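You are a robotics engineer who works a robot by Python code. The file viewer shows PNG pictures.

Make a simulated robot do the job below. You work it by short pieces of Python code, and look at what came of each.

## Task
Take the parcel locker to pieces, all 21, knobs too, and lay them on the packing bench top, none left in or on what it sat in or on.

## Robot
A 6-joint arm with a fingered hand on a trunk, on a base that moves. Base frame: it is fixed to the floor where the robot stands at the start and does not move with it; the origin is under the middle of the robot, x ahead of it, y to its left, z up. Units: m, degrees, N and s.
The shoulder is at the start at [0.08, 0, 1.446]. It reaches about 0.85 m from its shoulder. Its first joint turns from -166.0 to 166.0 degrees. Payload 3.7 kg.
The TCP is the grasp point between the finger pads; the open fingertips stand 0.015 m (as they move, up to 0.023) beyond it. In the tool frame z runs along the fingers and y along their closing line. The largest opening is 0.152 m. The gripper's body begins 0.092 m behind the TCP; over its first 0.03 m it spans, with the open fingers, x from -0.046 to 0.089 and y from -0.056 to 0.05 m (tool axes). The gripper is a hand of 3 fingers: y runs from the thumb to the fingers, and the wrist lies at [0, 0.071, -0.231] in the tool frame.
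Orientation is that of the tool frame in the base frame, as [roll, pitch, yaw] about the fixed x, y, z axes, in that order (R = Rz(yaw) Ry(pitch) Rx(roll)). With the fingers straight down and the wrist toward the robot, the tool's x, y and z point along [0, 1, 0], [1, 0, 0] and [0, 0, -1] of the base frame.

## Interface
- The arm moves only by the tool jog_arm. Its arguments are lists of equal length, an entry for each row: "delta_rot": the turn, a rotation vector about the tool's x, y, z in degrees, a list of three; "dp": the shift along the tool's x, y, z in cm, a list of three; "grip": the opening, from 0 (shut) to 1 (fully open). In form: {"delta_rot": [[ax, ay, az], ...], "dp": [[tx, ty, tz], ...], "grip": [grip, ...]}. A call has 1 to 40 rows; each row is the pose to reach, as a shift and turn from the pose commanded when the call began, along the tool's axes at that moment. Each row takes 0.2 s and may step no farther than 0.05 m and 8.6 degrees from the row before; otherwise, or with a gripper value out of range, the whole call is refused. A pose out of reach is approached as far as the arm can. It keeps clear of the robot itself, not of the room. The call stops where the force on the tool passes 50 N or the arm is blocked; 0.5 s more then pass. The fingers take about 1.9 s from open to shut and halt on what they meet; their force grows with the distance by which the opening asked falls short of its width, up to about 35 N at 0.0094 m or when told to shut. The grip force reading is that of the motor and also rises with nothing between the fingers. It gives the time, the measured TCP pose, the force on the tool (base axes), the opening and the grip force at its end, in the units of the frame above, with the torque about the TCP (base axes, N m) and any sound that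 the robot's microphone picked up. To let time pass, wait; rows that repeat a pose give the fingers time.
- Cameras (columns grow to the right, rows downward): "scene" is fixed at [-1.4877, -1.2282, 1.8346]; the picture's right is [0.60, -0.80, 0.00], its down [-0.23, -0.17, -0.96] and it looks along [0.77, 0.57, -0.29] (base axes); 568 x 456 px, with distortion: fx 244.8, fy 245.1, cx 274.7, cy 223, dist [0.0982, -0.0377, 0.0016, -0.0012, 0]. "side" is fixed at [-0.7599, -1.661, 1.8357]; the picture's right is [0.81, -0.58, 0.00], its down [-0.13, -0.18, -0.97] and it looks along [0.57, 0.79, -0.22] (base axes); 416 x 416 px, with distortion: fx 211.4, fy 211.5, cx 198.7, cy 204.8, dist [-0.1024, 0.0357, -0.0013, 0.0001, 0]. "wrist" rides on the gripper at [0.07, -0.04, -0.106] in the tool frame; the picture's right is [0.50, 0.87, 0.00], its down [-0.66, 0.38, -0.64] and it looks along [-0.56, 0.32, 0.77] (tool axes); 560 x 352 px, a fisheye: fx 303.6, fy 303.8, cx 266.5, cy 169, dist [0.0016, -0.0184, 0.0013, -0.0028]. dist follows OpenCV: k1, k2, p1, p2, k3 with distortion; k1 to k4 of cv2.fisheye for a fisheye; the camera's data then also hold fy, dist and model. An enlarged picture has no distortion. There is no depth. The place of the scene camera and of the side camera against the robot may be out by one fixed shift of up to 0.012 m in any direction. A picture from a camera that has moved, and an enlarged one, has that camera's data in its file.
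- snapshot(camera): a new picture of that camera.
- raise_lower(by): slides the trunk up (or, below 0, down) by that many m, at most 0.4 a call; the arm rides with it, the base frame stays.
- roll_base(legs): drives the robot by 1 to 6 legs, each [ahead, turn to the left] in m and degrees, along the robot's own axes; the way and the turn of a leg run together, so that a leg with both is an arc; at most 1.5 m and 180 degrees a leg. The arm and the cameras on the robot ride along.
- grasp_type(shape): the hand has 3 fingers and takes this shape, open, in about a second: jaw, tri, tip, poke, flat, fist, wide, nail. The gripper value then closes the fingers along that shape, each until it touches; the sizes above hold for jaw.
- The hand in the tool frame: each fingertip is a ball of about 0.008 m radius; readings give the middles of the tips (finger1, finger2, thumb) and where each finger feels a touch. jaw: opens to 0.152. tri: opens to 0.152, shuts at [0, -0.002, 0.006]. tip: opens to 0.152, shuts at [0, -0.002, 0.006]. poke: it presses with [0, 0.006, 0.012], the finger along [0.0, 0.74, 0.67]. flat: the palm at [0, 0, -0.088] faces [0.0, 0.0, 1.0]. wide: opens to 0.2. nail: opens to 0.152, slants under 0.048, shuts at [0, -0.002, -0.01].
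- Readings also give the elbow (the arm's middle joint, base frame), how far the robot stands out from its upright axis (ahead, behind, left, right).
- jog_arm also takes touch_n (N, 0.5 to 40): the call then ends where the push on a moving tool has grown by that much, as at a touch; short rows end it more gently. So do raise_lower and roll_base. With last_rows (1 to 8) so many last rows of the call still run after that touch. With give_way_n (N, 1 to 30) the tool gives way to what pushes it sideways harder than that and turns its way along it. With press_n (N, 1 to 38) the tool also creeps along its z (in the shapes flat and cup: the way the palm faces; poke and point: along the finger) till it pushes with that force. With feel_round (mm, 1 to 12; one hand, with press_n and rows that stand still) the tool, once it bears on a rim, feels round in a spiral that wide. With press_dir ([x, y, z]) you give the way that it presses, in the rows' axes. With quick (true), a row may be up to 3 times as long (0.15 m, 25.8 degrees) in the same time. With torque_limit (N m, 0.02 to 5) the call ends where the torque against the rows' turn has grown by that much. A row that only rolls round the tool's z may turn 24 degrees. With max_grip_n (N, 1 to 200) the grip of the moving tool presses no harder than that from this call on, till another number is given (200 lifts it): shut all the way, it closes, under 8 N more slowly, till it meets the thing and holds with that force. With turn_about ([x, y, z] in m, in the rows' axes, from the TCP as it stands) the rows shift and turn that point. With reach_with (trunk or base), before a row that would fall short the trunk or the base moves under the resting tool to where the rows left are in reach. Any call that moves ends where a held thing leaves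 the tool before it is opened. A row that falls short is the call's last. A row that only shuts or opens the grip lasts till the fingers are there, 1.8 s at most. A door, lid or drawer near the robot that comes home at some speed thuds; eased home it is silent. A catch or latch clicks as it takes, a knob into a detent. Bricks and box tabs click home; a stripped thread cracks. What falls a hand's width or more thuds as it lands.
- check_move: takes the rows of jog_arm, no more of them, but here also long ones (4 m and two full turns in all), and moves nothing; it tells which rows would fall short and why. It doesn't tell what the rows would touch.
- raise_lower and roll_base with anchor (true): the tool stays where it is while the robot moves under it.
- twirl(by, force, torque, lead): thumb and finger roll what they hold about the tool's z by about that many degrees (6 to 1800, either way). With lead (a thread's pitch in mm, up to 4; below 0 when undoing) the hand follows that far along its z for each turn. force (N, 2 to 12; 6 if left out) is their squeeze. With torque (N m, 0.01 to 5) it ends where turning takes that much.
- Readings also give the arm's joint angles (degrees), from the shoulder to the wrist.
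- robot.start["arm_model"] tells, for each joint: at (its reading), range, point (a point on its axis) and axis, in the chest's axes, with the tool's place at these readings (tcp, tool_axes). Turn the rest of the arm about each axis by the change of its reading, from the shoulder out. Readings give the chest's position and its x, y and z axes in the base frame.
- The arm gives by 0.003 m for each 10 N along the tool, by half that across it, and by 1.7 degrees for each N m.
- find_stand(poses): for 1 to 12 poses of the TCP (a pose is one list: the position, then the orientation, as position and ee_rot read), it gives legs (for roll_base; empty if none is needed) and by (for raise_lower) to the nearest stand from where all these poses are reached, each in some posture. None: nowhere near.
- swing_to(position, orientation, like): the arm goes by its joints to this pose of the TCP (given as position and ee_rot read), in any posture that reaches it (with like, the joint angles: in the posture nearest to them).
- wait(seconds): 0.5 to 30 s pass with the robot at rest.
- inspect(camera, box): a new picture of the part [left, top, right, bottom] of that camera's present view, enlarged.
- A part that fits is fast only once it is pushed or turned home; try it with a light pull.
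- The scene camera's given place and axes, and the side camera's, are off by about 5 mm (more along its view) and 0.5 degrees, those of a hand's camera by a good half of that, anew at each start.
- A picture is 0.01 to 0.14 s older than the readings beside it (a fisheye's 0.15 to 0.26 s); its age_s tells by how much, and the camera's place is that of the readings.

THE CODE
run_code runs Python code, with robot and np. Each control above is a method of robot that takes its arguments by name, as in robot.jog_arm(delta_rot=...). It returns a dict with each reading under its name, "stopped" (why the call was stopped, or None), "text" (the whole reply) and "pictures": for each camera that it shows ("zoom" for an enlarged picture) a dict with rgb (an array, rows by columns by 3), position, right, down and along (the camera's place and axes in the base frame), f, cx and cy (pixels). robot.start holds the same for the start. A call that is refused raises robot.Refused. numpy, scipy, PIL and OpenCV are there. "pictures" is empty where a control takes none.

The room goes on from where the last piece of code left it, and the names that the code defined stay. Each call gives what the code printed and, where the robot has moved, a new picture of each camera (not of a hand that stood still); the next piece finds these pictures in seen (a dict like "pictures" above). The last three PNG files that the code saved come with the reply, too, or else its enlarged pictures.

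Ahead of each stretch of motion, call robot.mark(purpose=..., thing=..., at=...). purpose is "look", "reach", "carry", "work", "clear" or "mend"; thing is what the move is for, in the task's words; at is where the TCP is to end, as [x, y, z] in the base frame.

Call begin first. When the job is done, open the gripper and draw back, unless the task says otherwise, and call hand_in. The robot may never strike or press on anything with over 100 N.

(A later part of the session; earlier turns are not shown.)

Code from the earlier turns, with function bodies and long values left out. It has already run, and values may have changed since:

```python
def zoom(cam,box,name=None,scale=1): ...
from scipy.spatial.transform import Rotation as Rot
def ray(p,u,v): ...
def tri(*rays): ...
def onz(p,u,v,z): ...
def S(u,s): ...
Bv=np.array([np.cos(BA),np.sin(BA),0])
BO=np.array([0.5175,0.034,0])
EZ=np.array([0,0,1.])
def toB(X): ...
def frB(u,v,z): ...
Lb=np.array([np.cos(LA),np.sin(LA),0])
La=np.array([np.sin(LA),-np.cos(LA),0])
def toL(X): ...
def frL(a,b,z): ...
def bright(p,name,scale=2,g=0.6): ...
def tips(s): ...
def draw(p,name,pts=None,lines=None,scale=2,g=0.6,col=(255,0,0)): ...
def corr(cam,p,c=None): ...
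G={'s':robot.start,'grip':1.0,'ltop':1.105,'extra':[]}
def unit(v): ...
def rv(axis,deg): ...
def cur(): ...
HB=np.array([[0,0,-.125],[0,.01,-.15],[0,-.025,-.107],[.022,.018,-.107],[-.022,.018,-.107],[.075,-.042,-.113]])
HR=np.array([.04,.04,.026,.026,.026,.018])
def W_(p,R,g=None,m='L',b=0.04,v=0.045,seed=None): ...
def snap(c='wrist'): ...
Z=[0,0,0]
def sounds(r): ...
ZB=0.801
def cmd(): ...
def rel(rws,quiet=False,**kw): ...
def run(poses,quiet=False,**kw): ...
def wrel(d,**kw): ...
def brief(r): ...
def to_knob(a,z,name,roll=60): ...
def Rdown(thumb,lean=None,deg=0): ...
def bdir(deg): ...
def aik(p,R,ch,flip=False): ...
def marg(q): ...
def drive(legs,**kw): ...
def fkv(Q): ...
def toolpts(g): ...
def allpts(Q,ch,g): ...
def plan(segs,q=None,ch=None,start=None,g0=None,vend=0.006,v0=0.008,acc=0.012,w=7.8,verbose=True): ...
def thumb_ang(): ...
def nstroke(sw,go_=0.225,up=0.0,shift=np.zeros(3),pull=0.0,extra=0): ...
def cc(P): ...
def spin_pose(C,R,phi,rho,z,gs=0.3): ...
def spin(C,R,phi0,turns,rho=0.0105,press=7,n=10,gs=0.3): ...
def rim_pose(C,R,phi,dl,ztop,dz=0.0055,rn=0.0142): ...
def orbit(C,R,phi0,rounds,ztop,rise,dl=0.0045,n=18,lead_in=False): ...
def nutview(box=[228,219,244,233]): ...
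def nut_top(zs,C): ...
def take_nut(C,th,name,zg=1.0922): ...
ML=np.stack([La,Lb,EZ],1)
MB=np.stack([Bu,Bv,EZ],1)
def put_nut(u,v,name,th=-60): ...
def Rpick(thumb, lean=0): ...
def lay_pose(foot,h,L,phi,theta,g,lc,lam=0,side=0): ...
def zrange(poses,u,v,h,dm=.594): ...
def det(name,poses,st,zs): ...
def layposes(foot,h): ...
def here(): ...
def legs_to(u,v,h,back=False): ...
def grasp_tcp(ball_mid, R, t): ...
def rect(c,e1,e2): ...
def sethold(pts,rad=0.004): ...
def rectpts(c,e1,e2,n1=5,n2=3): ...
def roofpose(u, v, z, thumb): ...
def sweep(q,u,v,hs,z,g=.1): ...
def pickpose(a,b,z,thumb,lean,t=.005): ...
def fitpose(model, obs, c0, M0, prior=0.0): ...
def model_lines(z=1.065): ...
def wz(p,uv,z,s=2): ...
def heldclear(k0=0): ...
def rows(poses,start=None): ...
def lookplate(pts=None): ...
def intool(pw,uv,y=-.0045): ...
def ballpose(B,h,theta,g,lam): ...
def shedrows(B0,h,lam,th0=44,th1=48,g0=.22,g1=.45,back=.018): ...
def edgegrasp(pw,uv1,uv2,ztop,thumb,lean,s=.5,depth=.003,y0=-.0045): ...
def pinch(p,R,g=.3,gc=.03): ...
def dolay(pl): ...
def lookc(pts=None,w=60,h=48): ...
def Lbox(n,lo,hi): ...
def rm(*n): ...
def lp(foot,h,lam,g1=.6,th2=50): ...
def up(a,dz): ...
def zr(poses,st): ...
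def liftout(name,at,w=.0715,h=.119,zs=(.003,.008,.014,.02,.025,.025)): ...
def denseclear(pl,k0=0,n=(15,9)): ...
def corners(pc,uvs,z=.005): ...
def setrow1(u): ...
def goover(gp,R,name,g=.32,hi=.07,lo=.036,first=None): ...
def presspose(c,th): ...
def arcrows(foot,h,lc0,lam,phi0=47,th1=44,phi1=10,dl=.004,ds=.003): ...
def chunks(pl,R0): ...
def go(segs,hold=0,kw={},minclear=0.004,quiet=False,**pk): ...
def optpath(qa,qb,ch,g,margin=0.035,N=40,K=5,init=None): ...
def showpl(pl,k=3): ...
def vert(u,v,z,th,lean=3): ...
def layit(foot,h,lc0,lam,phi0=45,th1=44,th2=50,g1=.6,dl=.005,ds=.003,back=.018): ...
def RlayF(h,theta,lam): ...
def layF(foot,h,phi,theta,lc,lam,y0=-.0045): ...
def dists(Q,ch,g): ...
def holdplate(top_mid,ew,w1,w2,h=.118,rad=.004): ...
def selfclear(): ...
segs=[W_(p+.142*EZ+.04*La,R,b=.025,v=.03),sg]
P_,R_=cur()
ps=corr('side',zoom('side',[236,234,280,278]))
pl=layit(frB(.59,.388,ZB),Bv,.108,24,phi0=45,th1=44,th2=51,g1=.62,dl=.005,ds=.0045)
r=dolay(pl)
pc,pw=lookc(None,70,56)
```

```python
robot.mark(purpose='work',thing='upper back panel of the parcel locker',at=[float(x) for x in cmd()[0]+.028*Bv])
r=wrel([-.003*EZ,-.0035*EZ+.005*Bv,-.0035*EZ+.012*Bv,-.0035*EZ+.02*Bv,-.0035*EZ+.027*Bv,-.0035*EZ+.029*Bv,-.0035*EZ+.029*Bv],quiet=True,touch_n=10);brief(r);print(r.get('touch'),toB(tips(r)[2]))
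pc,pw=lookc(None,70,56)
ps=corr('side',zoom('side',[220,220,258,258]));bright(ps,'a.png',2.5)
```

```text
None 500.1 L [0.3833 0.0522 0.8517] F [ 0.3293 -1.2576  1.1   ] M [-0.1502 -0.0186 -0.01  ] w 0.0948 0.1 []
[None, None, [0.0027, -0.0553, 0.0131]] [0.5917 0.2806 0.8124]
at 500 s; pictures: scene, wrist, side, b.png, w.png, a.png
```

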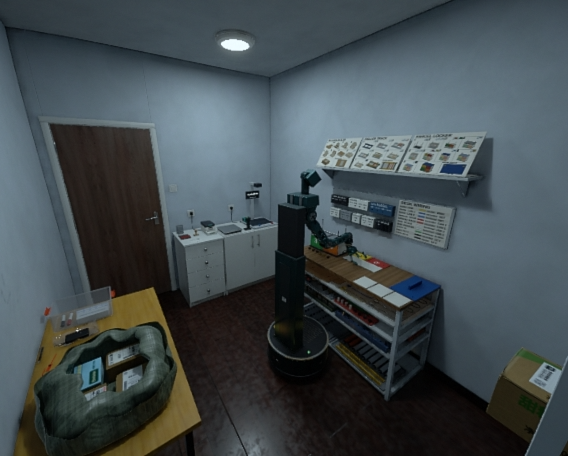

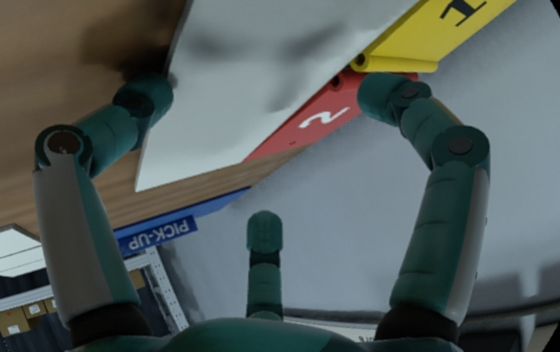

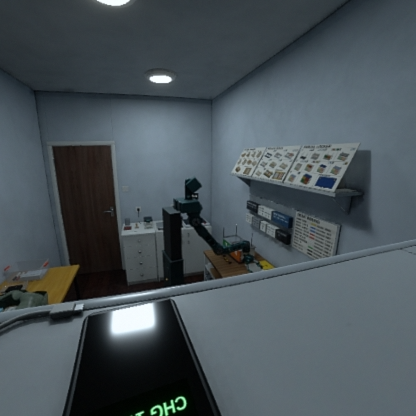

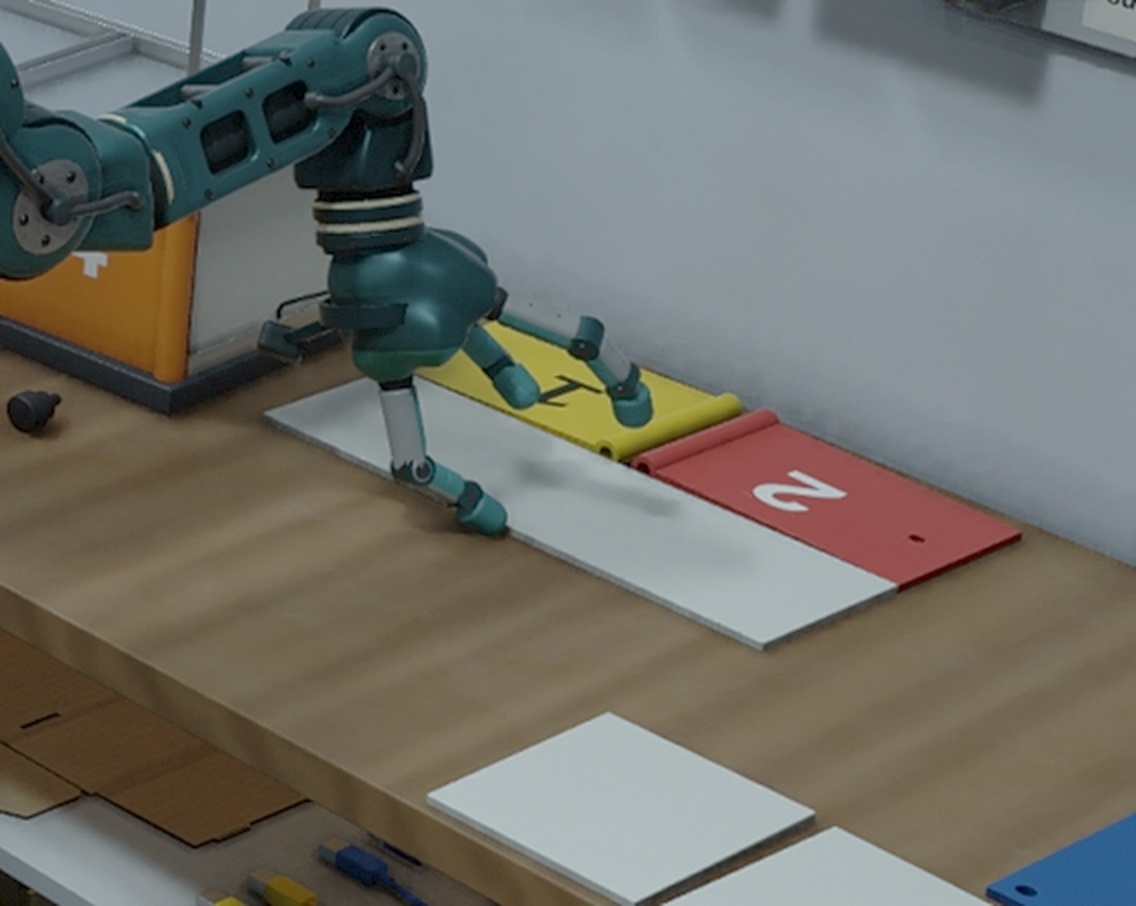

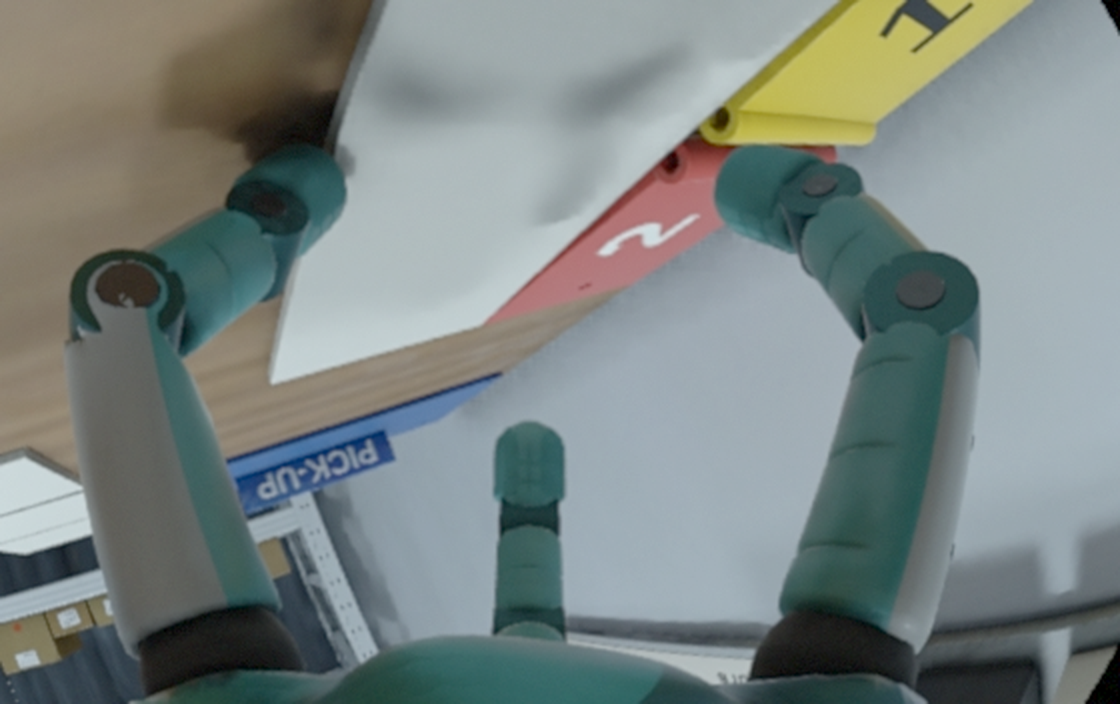

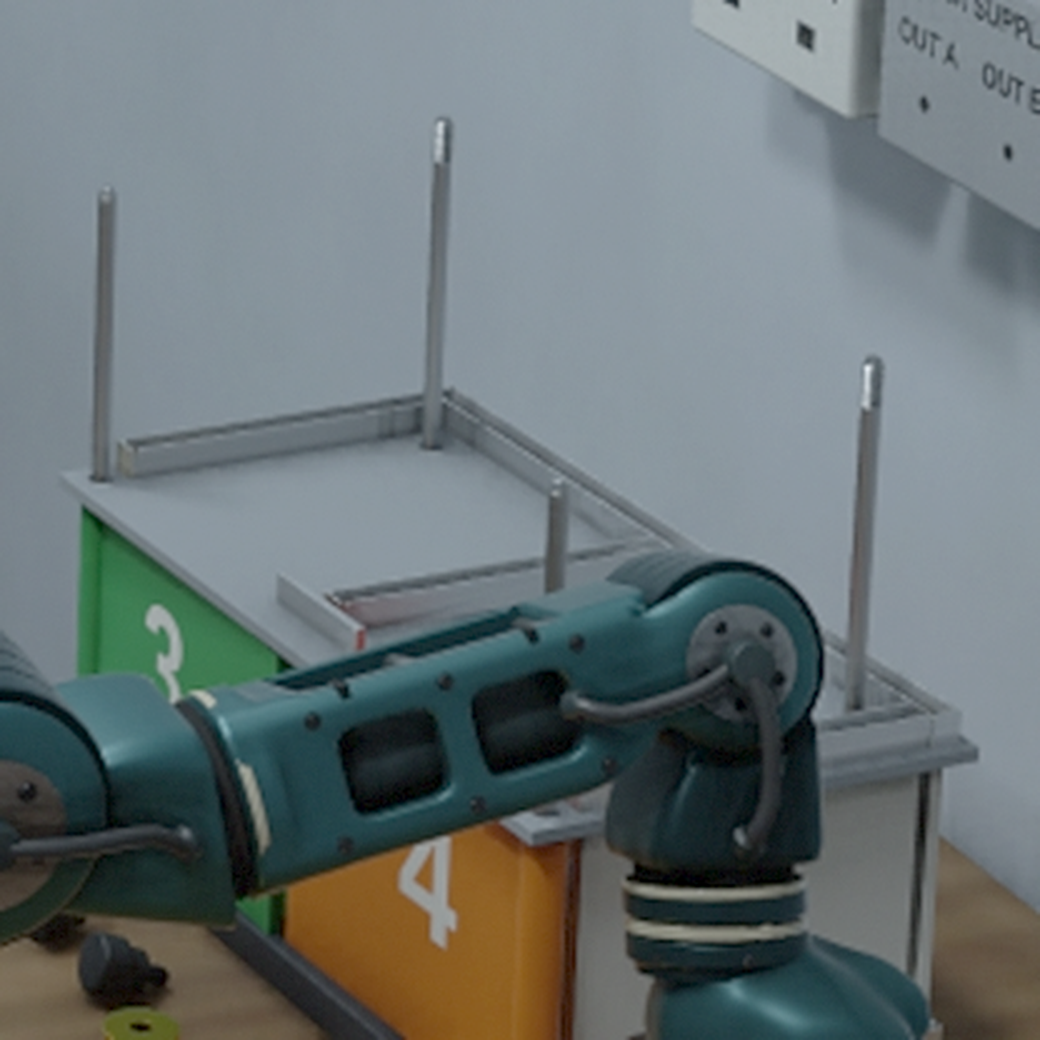

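```python
corners(pc,[(265,413),(763,644),(897,586)]);corners(pc,[(1021,536)],.006)
rm('doorB_R','doorB_L');G['extra']+=[('row34',BO,MB,[.405,.283,ZB],[.77,.525,ZB+.006]),('barrels',BO,MB,[.565,.40,ZB],[.615,.525,ZB+.017])]
def Rtl(thumb,lean,tilt): return Rpick(thumb,0)@rv([1,0,0],tilt)@rv([0,1,0],-lean)
for tl in (9,-9): R=Rtl(-La,-10,tl);print(tl,R@np.array([0,.071,-.231])@ML,(R@np.array([0,1,0]))[2])
```

```text
[0.4248 0.2813] [0.768 0.28 ] [0.7676 0.3974] 
[0.771  0.5062] 
9 [ 0.1057 -0.0401  0.2136] -0.15643446504023087
-9 [ 0.0345 -0.0401  0.2358] 0.15643446504023087
at 500 s; pictures: none, as the robot has not moved
```

```python
RK=Rtl(-La,-10,9);RKp=Rtl(Bv,-10,9)
def railpose(c,R,y0=-.009): return c-R@np.array([0,y0,.005])
gK=railpose(frL(-.002,.0875,.9535),RK);pK=railpose(frB(.872-.005,.345,ZB+.005+.0085),RKp)
print(toL(gK),toB(pK))
st=here();det('pick',[(gK,RK),(gK+.16*EZ,RK)],st,[1.25,1.32]);det('put',[(pK,RKp),(pK+.02*EZ,RKp)],st,[1.06,1.1,1.14])
segs,pl=goover(gK,RK,'',g=.3,first=.03*EZ-.012*Bv,hi=.07,lo=.04);showpl(pl)
pz=corr('scene',zoom('scene',[362,252,392,276]));bright(pz,'b.png')
```

```text
[0.0077 0.0866 0.957 ] [0.8661 0.3353 0.818 ]
pick 1.25 d0.542 [ 68.  46. -95. 113.] c0.031 | d0.542 [  67.   48. -106.  126.] c0.110
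pick 1.32 d0.557 [ 61.  45. -87. 105.] c0.048 | d0.536 [  70.   47. -102.  121.] c0.134
put 1.06 d0.576 [ 51.  22. -71. 141.] c0.083 | d0.575 [ 51.  22. -73. 141.] c0.093
put 1.1 d0.579 [ 48.  23. -66. 138.] c0.106 | d0.577 [ 50.  23. -69. 140.] c0.114
put 1.14 d0.586 [ 44.  24. -60. 136.] c0.132 | d0.582 [ 47.  24. -63. 137.] c0.139
{'n': 21, 'err': 0.0, 'margin': array([149.,  67.,  63., 112.,   5.,  60.]), 'clear': (0.035, 'cam/locker', 4), 'free': (0.031, 'tip/rodR', 15), 'minq5': 91, 'qend': array([ -8.,  50.,  65.,  45., -91., 110.])}
0 [0.588 0.318 0.86 ] z [ 0.41  0.57 -0.71] thumb [ 0.   -0.78 -0.63] [  11.   30.   73.  -19. -105.    8.] 
3 [0.572 0.329 0.903] z [ 0.39  0.6  -0.7 ] thumb [-0.22 -0.68 -0.7 ] [  12.   31.   81.   -9. -110.   19.] 
6 [0.543 0.356 0.941] z [ 0.31  0.62 -0.73] thumb [-0.55 -0.51 -0.66] [  14.   36.   82.    8. -110.   37.] 
9 [0.499 0.373 0.984] z [ 0.14  0.6  -0.79] thumb [-0.81 -0.38 -0.44] [  15.   41.   82.   28. -110.   55.] 
12 [0.426 0.362 1.023] z [-0.1   0.48 -0.87] thumb [-0.94 -0.34 -0.09] [  14.   45.   80.   47. -110.   77.] 
15 [0.313 0.385 1.063] z [-0.09  0.35 -0.93] thumb [-0.98 -0.17  0.03] [   2.   57.   65.   44. -100.   97.] 
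18 [0.217 0.326 1.029] z [-0.16  0.17 -0.97] thumb [-0.99 -0.09  0.15] [ -7.  53.  67.  45. -95. 112.]
at 500 s; pictures: b.png
```

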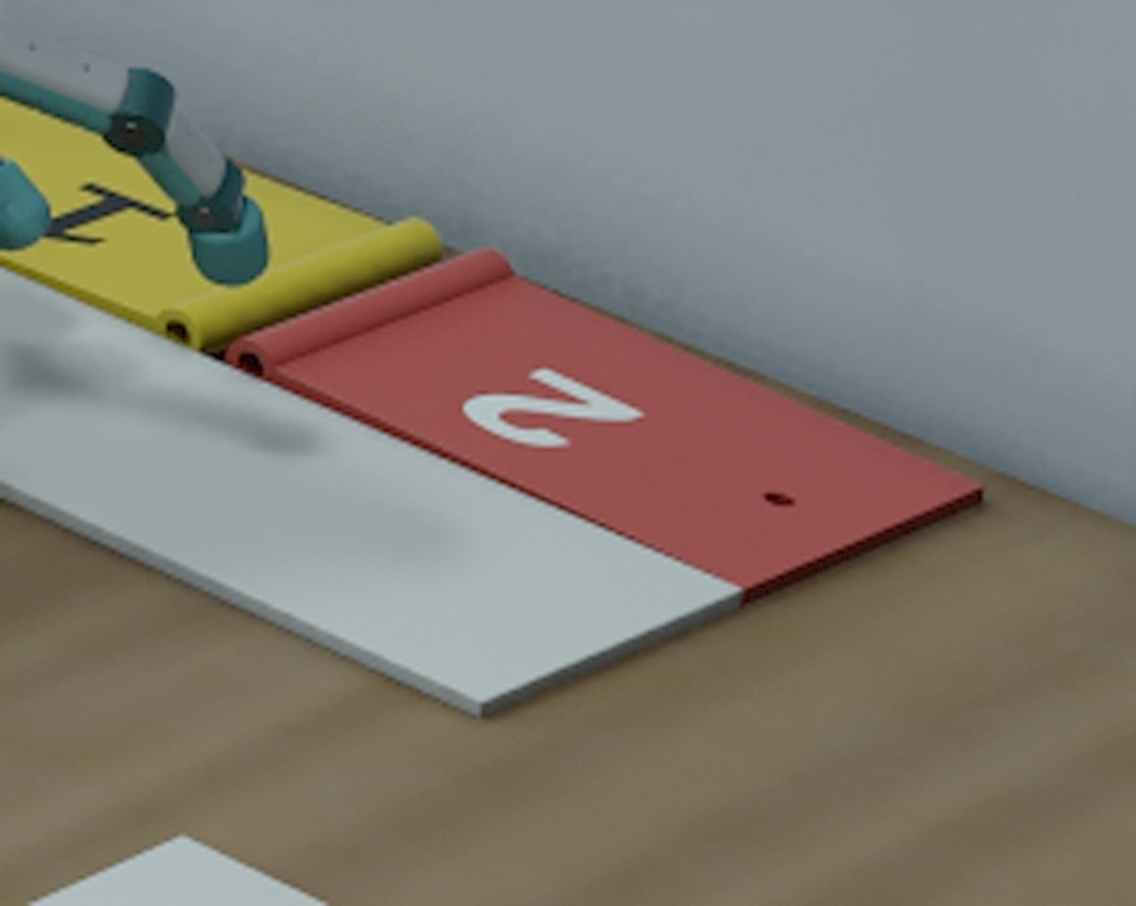

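```python
def toolpts(g):
    r=0.008+0.076*g;d=np.array([[.866,.5,0],[-.866,.5,0],[0,-1,0]]);k=0.043+0.5*(r-0.008)
    P=np.vstack([HB,d*r+[0,0,.006],d*k+[0,0,-.04],d*(r+k)/2+[0,0,-.017],d*(k+.035)/2+[0,0,-.065],[[0,0,.003],[0,0,-.04],[.045,-.025,-.115]]]);rad=np.r_[HR,[.009]*3,[.011]*9,[.008,.035,.015]]
    if G['held'] is not None: P=np.vstack([P,G['held'][0]]);rad=np.r_[rad,G['held'][1]]
    return P,rad
RK=Rtl(-La,-7,9);RKp=Rtl(Bv,-7,9)
gK=railpose(frL(-.002,.0875,.9535),RK);pK=railpose(frB(.867,.345,ZB+.005+.0085),RKp)
det('put',[(pK,RKp),(pK+.02*EZ,RKp)],st,[1.06,1.1])
G['extra'].append(Lbox('fenceR',[.145,0,.8],[.172,.15,1.08]))
segs,pl=goover(gK,RK,'',g=.3,first=.03*EZ-.012*Bv,hi=.08,lo=.04);showpl(pl,2)
```

```text
put 1.06 d0.583 [ 46.  25. -70. 140.] c0.096 | d0.583 [ 46.  25. -72. 141.] c0.106
put 1.1 d0.587 [ 44.  26. -66. 138.] c0.119 | d0.585 [ 45.  26. -68. 139.] c0.127
{'n': 23, 'err': 0.0, 'margin': array([152.,  67.,  48., 118.,   5.,  59.]), 'clear': (0.034, 'cam/fenceR', 7), 'free': (0.033, 'tip/fenceR', 15), 'minq5': 92, 'qend': array([ -7.,  53.,  60.,  46., -92., 110.])}
0 [0.588 0.318 0.86 ] z [ 0.41  0.57 -0.71] thumb [ 0.   -0.78 -0.63] [  11.   30.   73.  -19. -105.    8.] 
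2 [0.585 0.324 0.906] z [ 0.42  0.61 -0.67] thumb [-0.08 -0.71 -0.7 ] [  12.   30.   82.  -17. -110.   11.] 
4 [0.578 0.35  0.958] z [ 0.43  0.67 -0.6 ] thumb [-0.25 -0.55 -0.79] [  12.   33.   87.  -10. -110.   22.] 
6 [0.565 0.372 1.012] z [ 0.43  0.71 -0.55] thumb [-0.43 -0.38 -0.82] [  12.   36.   91.   -2. -110.   34.] 
8 [0.533 0.39  1.073] z [ 0.4   0.75 -0.52] thumb [-0.6  -0.21 -0.77] [  10.   40.   95.    5. -110.   47.] 
10 [0.472 0.399 1.132] z [ 0.32  0.79 -0.52] thumb [-0.76 -0.12 -0.64] [   6.   46.   99.   13. -110.   61.] 
12 [0.392 0.397 1.164] z [ 0.18  0.77 -0.61] thumb [-0.88 -0.14 -0.45] [   1.   51.   97.   22. -110.   76.] 
14 [0.32  0.381 1.159] z [ 0.05  0.65 -0.76] thumb [-0.94 -0.21 -0.25] [  -3.   56.   89.   31. -110.   90.] 
16 [0.268 0.359 1.126] z [-0.04  0.47 -0.88] thumb [-0.97 -0.24 -0.08] [  -6.   57.   80.   37. -107.  101.] 
18 [0.232 0.338 1.077] z [-0.11  0.27 -0.96] thumb [-0.98 -0.18  0.06] [  -7.   57.   71.   43. -101.  109.] 
20 [0.212 0.321 1.03 ] z [-0.16  0.11 -0.98] thumb [-0.98 -0.09  0.15] [ -7.  55.  63.  46. -95. 113.] 
22 [0.212 0.321 0.997] z [-0.17  0.11 -0.98] thumb [-0.98 -0.09  0.16] [ -7.  53.  60.  46. -92. 110.]
at 500 s; pictures: none, as the robot has not moved
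```

```python
robot.mark(purpose='reach',thing='deck (middle shelf) of the parcel locker',at=[float(x) for x in gK])
r=go(segs,hold=2,w=7.5,quiet=True);brief(r)
pw=corr('wrist',snap('wrist'));draw(pw,'w.png',lines=[[frL(a,.012,.957),frL(a,.158,.957)] for a in (-.006,.006)])
ps=corr('side',zoom('side',[222,218,258,254]));draw(ps,'a.png',pts=tips(r))
```

```text
None 505.2 L [0.0083 0.085  0.9973] F [-0.3155  0.0208  0.    ] M [-0.0244  0.0143 -0.02  ] w 0.0457 0.0 []
at 505 s; pictures: scene, wrist, side, w.png, a.png
```

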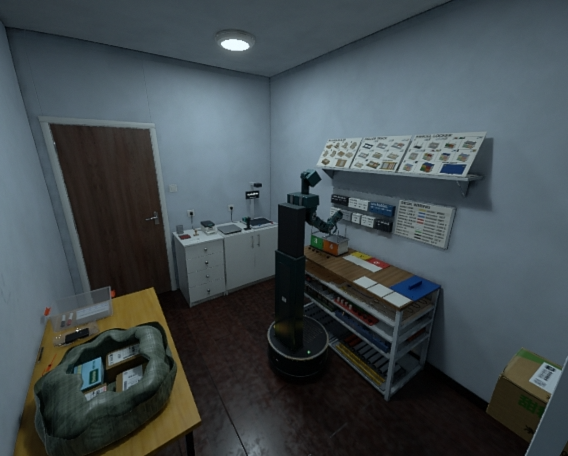

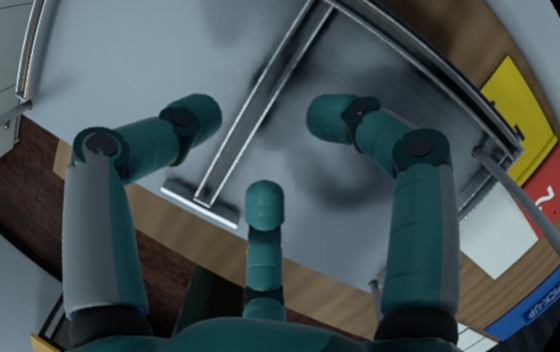

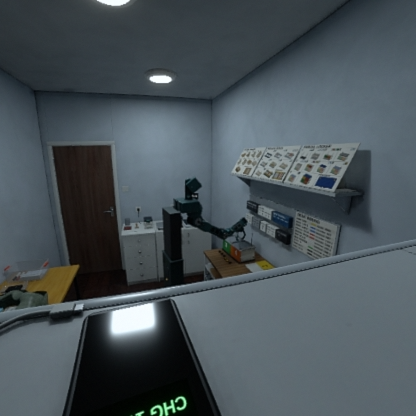

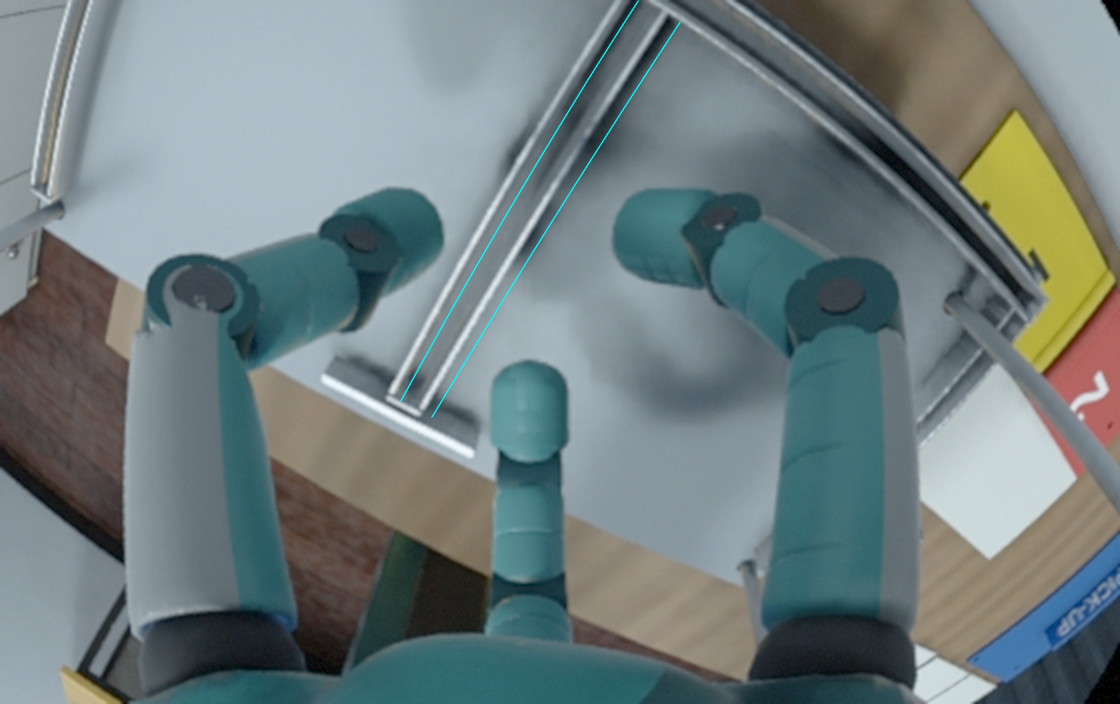

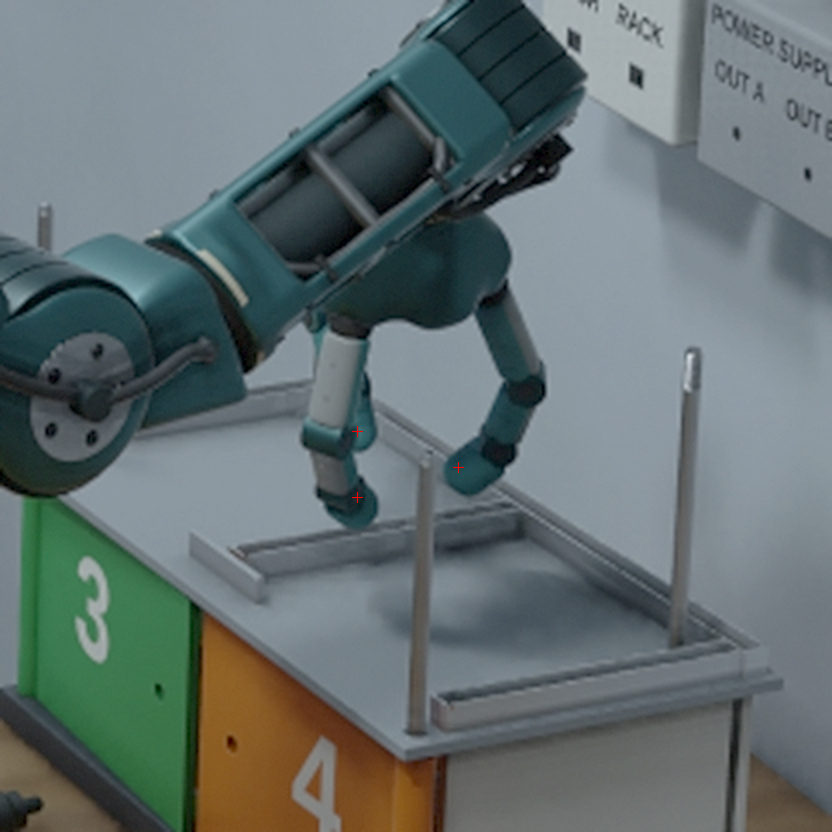

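```python
E=[wz(pw,uv,.957) for uv in [(387,398),(424,414),(614,8),(668,20)]];print(E)
am=np.mean([e[0] for e in E]);b0=(E[0][1]+E[1][1])/2;print(am,b0)
gK=railpose(frL(am,b0+.0765,.9535),RK);print(toL(gK))
r=go([W_(gK+.013*EZ,RK,g=.27,v=.02)],quiet=True,kw=dict(touch_n=4));brief(r);print(tips(r)[:,2])
r=wrel([-z*EZ for z in (.003,.006,.009,.012)],quiet=True,touch_n=2.5);brief(r);print(tips(r)[:,2],r.get('touch'))
```

```text
[array([-0.0104,  0.0104,  0.957 ]), array([0.0033, 0.0116, 0.957 ]), array([-0.0101,  0.1517,  0.957 ]), array([0.0033, 0.1566, 0.957 ])]
-0.0034860648864795283 0.010984149466173064
[0.0062 0.0869 0.957 ]
None 506.8 L [0.0064 0.0863 0.9702] F [-0.546  -1.0733  0.9   ] M [0.0021 0.0316 0.03  ] w 0.0399 0.2 []
[0.9648 0.9589 0.9681]
stopped in row 3: the force on the tool changed by as much as was asked; the commanded pose now lies on the row's line, as far along as the tool got 508.0 L [0.0064 0.0855 0.9664] F [ 0.0714  0.1221 -0.3   ] M [-0.0122  0.0071  0.02  ] w 0.0398 0.0 []
[0.9615 0.9552 0.9643] None
at 508 s; pictures: scene, wrist, side
```

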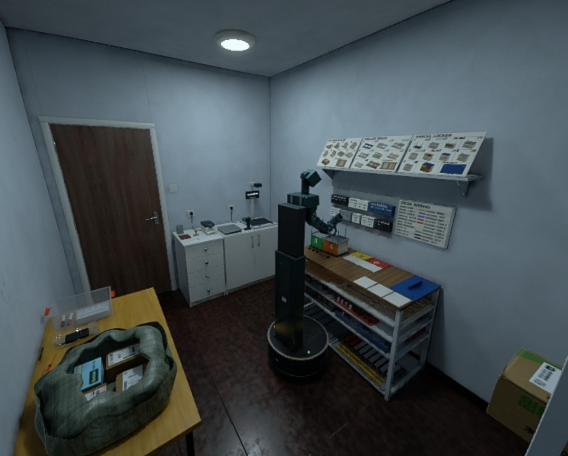

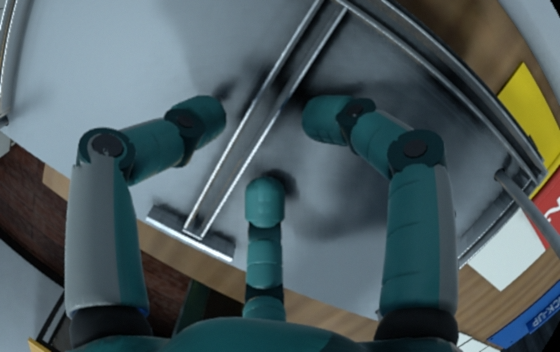

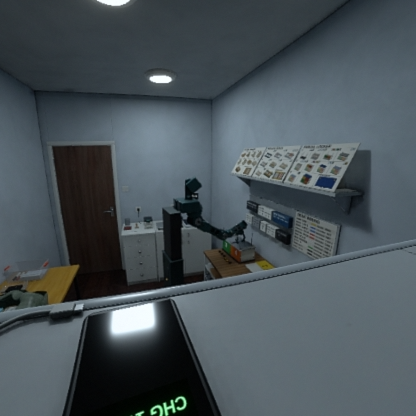

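```python
cK=frL(am,b0+.0765,0)
RA=Rtl(-La,-1,1);pA=cK+.9555*EZ-RA@np.array([0,-.005,.006])
p,R=cmd();dr=Rot.from_matrix(R.T@RA).as_rotvec()
pl=[(p+(pA-p)*t+.001*np.sin(np.pi*t)*EZ,R@Rot.from_rotvec(dr*t).as_matrix(),.27) for t in (.3,.65,.9,1,1)]
r=run(pl,quiet=True);brief(r);print(tips(r)[:,2],r.get('touch'))
r=rel([(Z,Z,0.0)]*2,quiet=True,max_grip_n=6);brief(r);print(tips(r)[:,2],r['fingertips'],r.get('touch'))
pw=corr('wrist',snap('wrist'));bright(pw,'w.png')
ps=corr('side',zoom('side',[228,228,252,252]));draw(ps,'a.png',pts=tips(r))
```

```text
None 509.2 L [0.0025 0.0886 0.9624] F [-0.4791 -0.5389  1.    ] M [-0.0479 -0.0539  0.    ] w 0.0398 0.0 []
[0.9565 0.956  0.9561] [None, [-0.0229, 0.0175, 0.0161], None]
None 510.7 L [0.003  0.0862 0.964 ] F [ 0.9442 -2.0269  3.5   ] M [-0.0673 -0.059   0.03  ] w 0.0158 0.1 []
[0.9573 0.9559 0.957 ] [[0.0146, 0.009, 0.0067], [-0.0126, 0.007, 0.0078], [0.0006, -0.0203, 0.0074]] [None, [-0.0102, 0.0073, 0.0133], [-0.0003, -0.0132, 0.0055]]
at 511 s; pictures: scene, wrist, side, w.png, a.png
```

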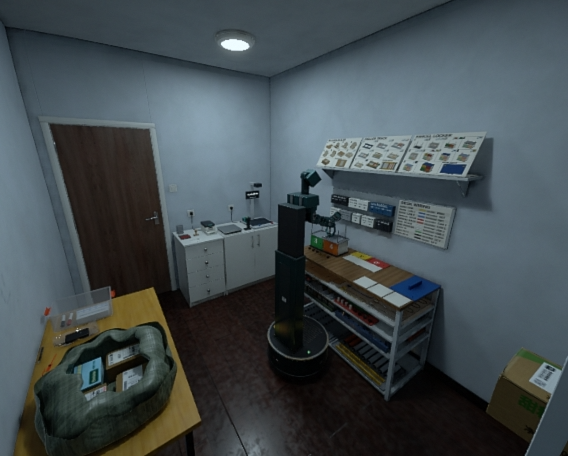

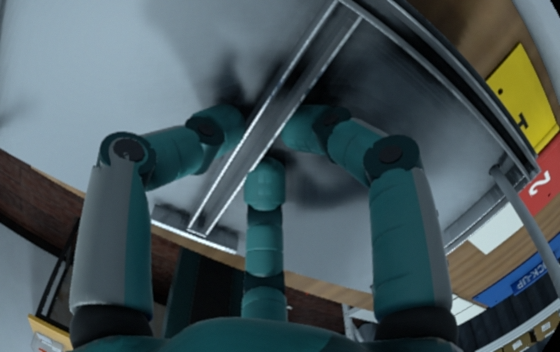

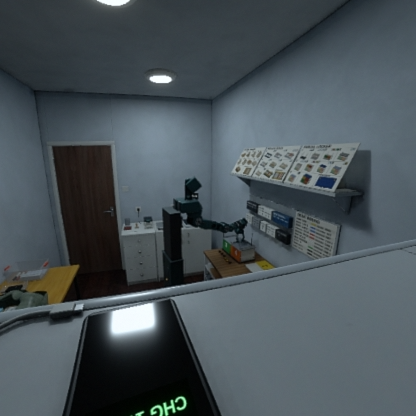

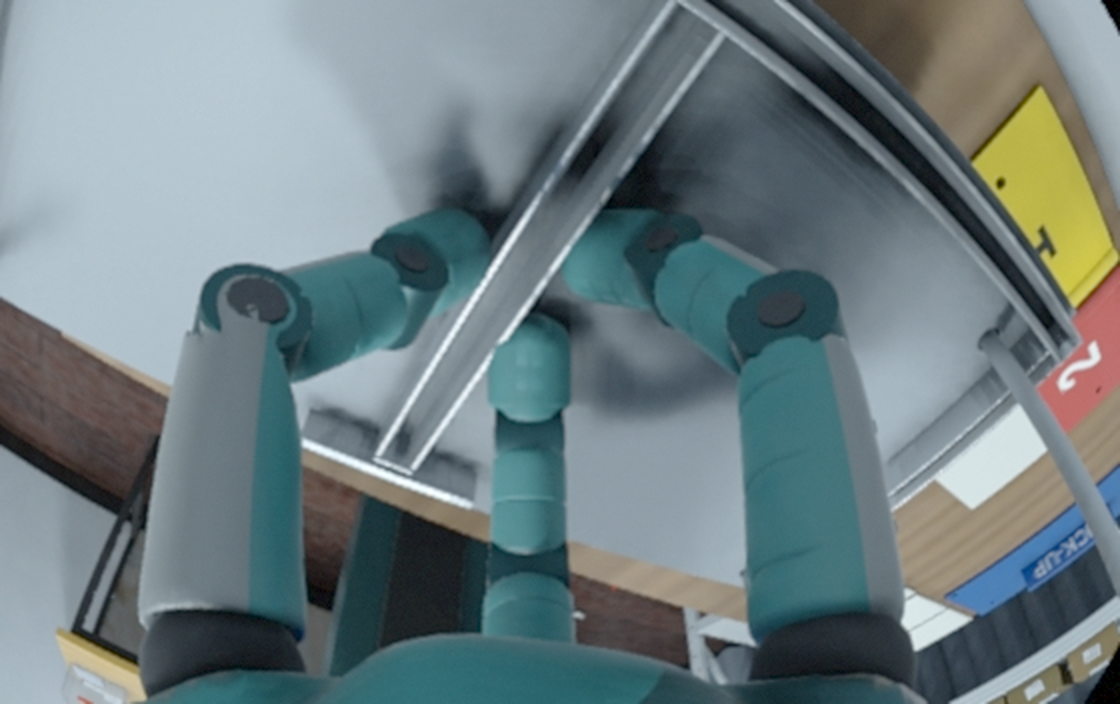

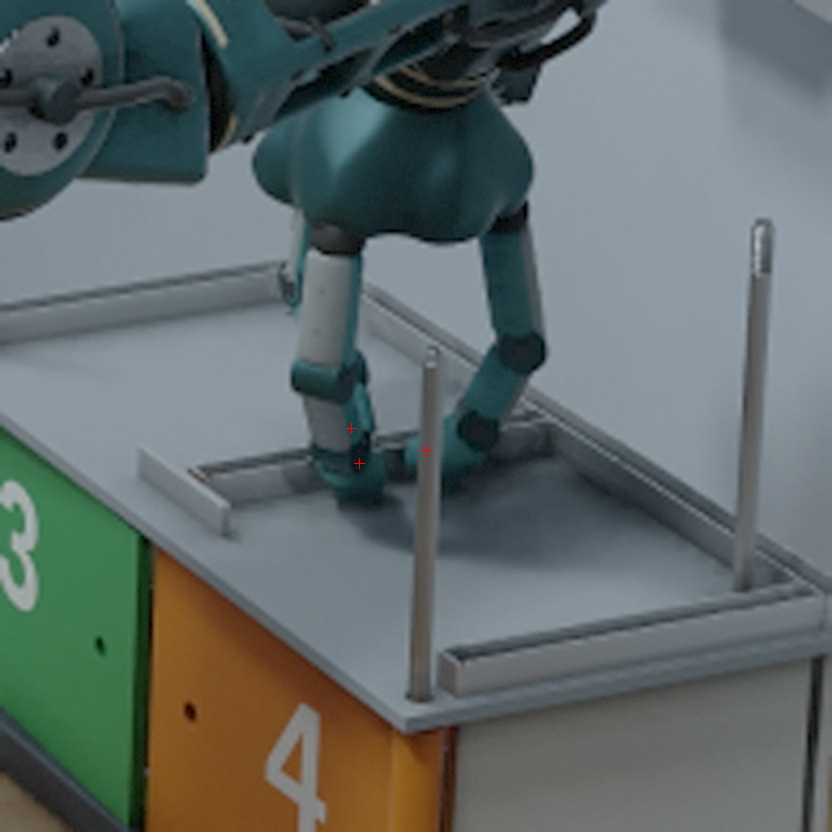

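```python
pB=cK+.9545*EZ-RK@np.array([0,-.009,.005])
p,R=cmd();dr=Rot.from_matrix(R.T@RK).as_rotvec()
pl=[(p+(pB-p)*t,R@Rot.from_rotvec(dr*t).as_matrix(),0.) for t in (.1,.25,.42,.6,.77,.92,1,1,1)]
r=run(pl,quiet=True,max_grip_n=200);brief(r);print(tips(r)[:,2],r['fingertips'],r.get('touch'))
pw=corr('wrist',snap('wrist'));bright(pw,'w.png')
ps=corr('side',zoom('side',[224,224,256,256]));draw(ps,'a.png',pts=tips(r))
```

```text
None 513.0 L [0.0064 0.0856 0.9601] F [ 1.0663 -2.0984  3.9   ] M [-0.1104 -0.3287  0.04  ] w 0.0156 35.1 []
[0.9594 0.9553 0.9577] [[0.0049, 0.0033, 0.0008], [-0.0053, 0.0032, 0.0038], [0.0003, -0.0206, 0.0056]] [None, [-0.0042, -0.0003, 0.0089], [-0.0001, -0.0157, 0.0059]]
at 513 s; pictures: scene, wrist, side, w.png, a.png
```

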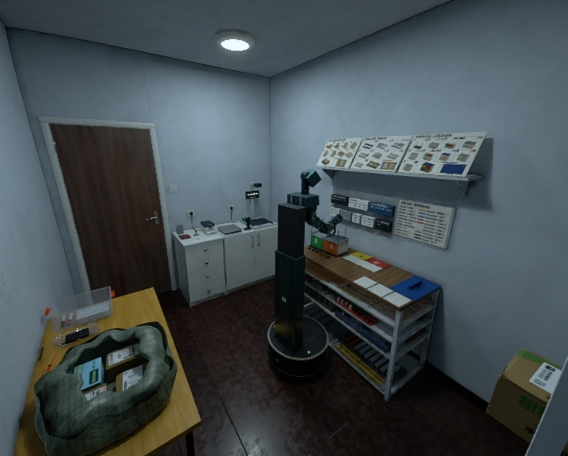

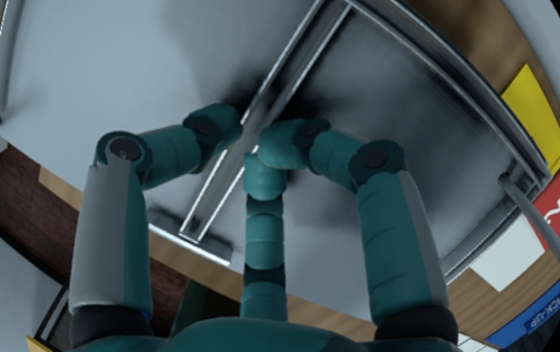

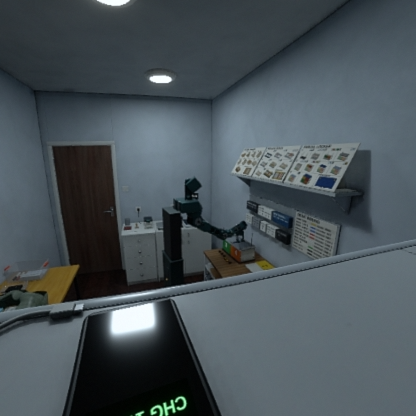

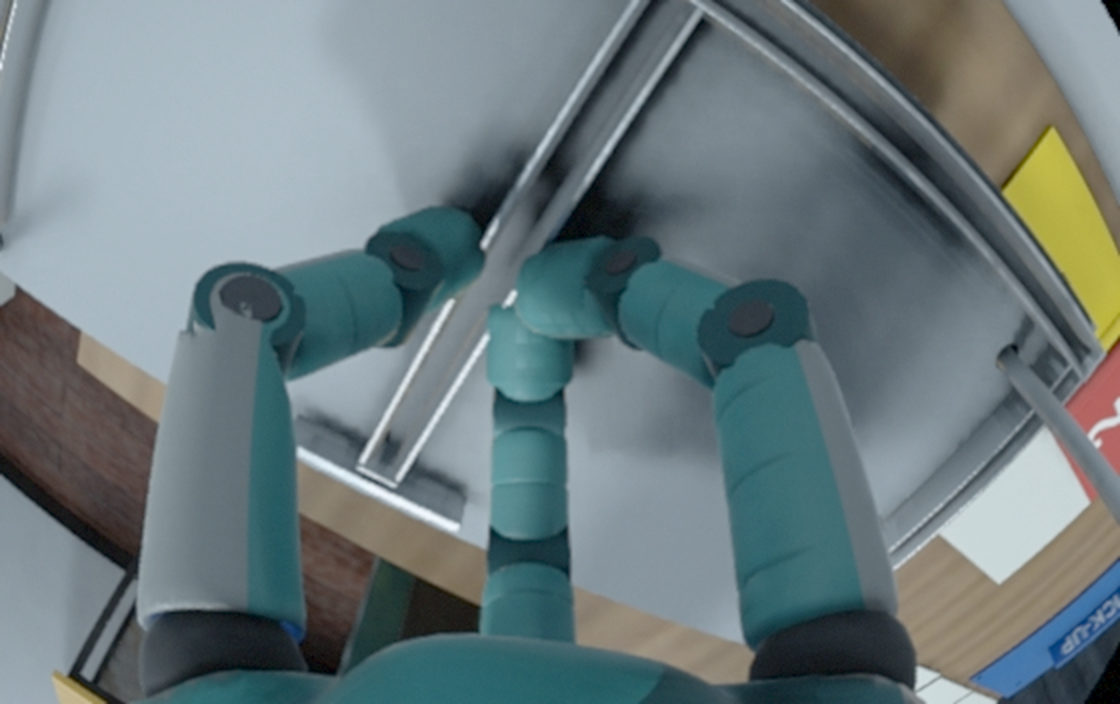

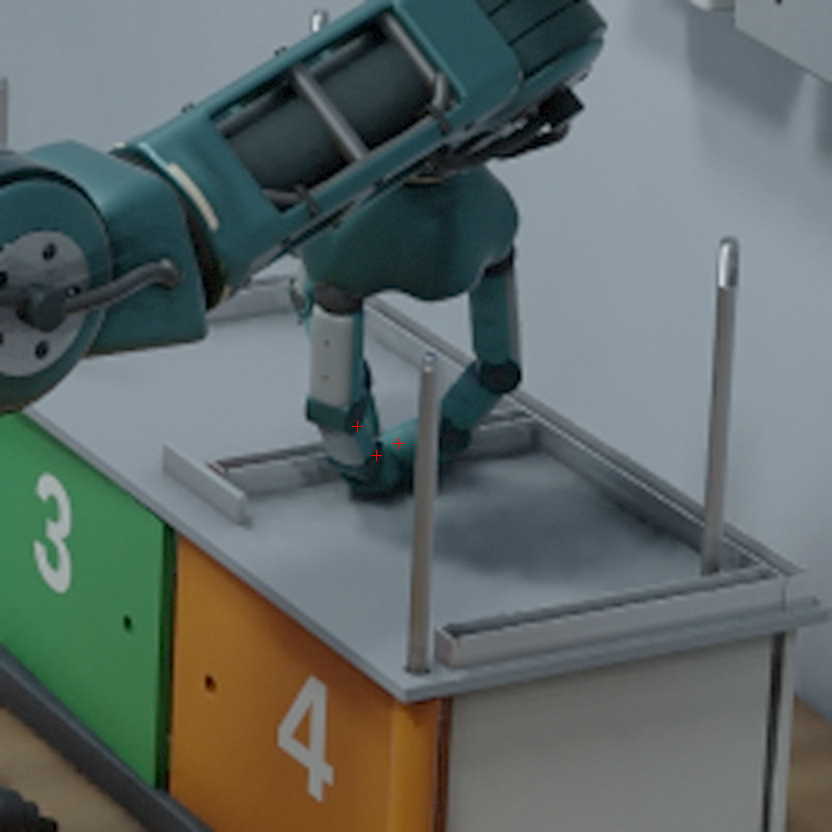

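```python
for z in (.955,.957,.959,.961,.963): print(z,wz(pw,(357,468),z)[:2],wz(pw,(397,486),z)[:2],wz(pw,(703,8),z)[:2])
print(toL(pw['position']))
# first view: camera place rebuilt from the reading then
c1=frL(.0083,.085,.9973)+RK@(cur()[1].T@(pw['position']-cur()[0]))
for e,uv in ((E[0],(357,468)),(E[1],(397,486))):
    X=frL(*e);print(toL(tri((c1,unit(X-c1)),ray(pw,S(uv[0],2),S(uv[1],2)))[0] if isinstance(tri((c1,unit(X-c1)),ray(pw,S(uv[0],2),S(uv[1],2))),tuple) else tri((c1,unit(X-c1)),ray(pw,S(uv[0],2),S(uv[1],2)))))
pz=zoom('wrist',[215,90,325,200]);bright(pz,'w.png',2)
```

```text
0.955 [-0.0103  0.0076] [0.0029 0.0083] [0.0023 0.1589]
0.957 [-0.0104  0.0097] [0.0026 0.0104] [0.002  0.1586]
0.959 [-0.0105  0.0118] [0.0023 0.0125] [0.0017 0.1584]
0.961 [-0.0106  0.014 ] [0.002  0.0147] [0.0014 0.1581]
0.963 [-0.0107  0.0161] [0.0016 0.0168] [0.0011 0.1578]
[-0.0167  0.1424  1.0818]
[-0.0105  0.0124  0.9596]
[0.0025 0.0144 0.9607]
at 513 s; pictures: w.png
```

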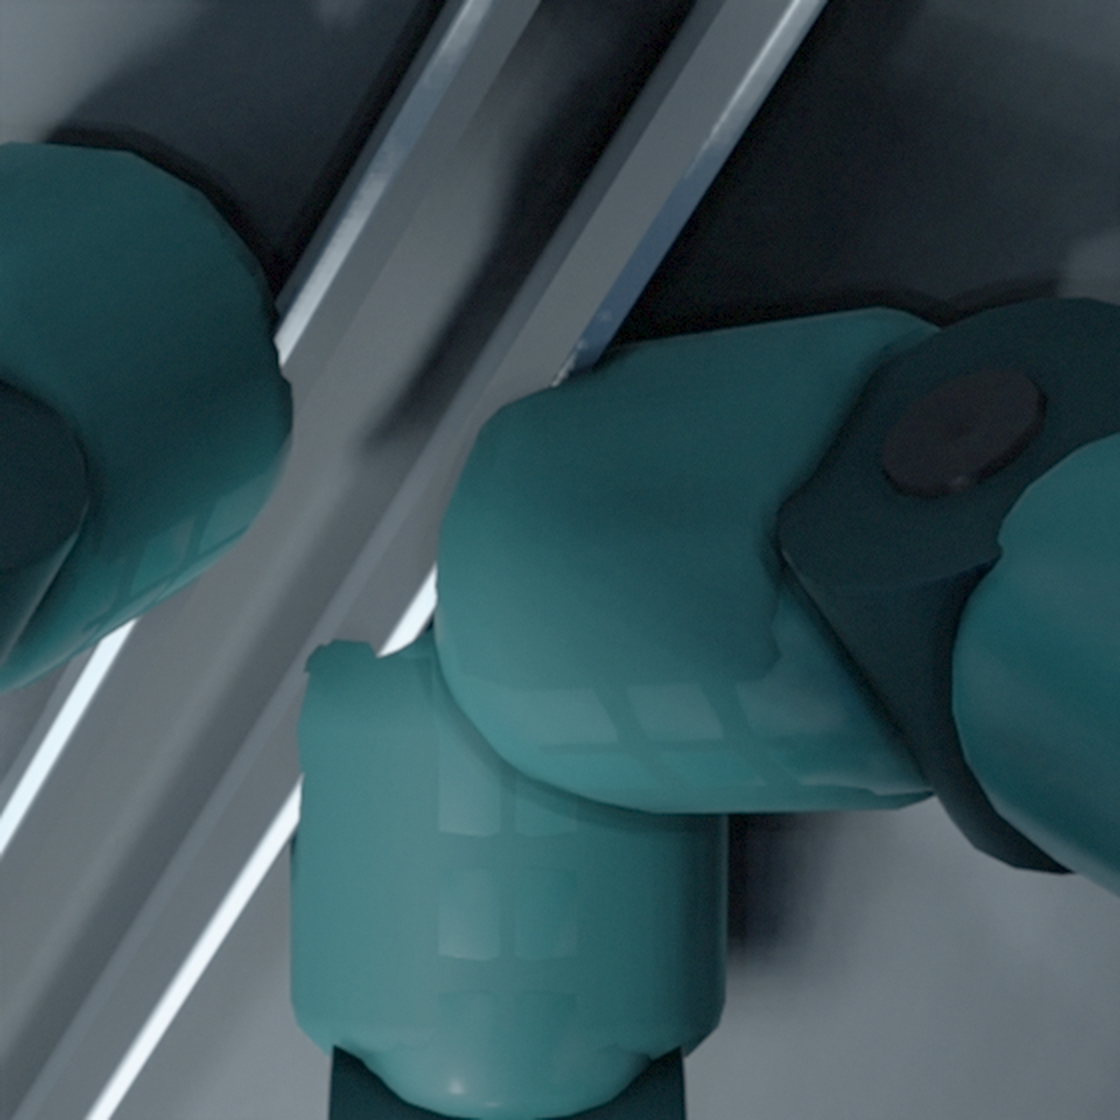

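```python
P0,R0=cur();cD=frL(am,.0825,.9475)
sethold(rectpts(cD,.18*La,.0935*Lb,9,5),0.004);G['plate']=dict(top=R0.T@(cD-P0-.0935*Lb),ew=R0.T@La,dn=R0.T@Lb,w1=.18,w2=.18,h=.187)
robot.mark(purpose='carry',thing='deck (middle shelf) of the parcel locker',at=[float(x) for x in pK])
p,R=cmd();R1=rv(Lb,-1.0)@R;off=.0005*La-.001*Lb
pl=[(p+off+z*EZ,R1,0.) for z in (.002,.005,.01,.016,.023,.03,.033,.033,.033)]
r=run(pl,quiet=True,touch_n=14);brief(r);print(r['fingertips'],r.get('touch'))
pw=corr('wrist',snap('wrist'));bright(pw,'w.png')
ps=corr('side',zoom('side',[220,222,258,260]));P_,R_=cur();draw(ps,'a.png',pts=(P_+G['held'][0]@R_.T)[[0,4,40,44]])
```

```text
None 515.2 L [0.0095 0.0837 0.9847] F [  1.8353  -5.8251 -10.6   ] M [ 0.014  -0.1721 -0.03  ] w 0.0155 35.3 []
[[0.0049, 0.0033, 0.0008], [-0.0051, 0.0031, 0.0049], [0.0, -0.0196, 0.0057]] [[0.0023, 0.0002, 0.0066], None, [-0.0007, -0.0164, 0.0064]]
at 516 s; pictures: scene, wrist, side, w.png, a.png
```

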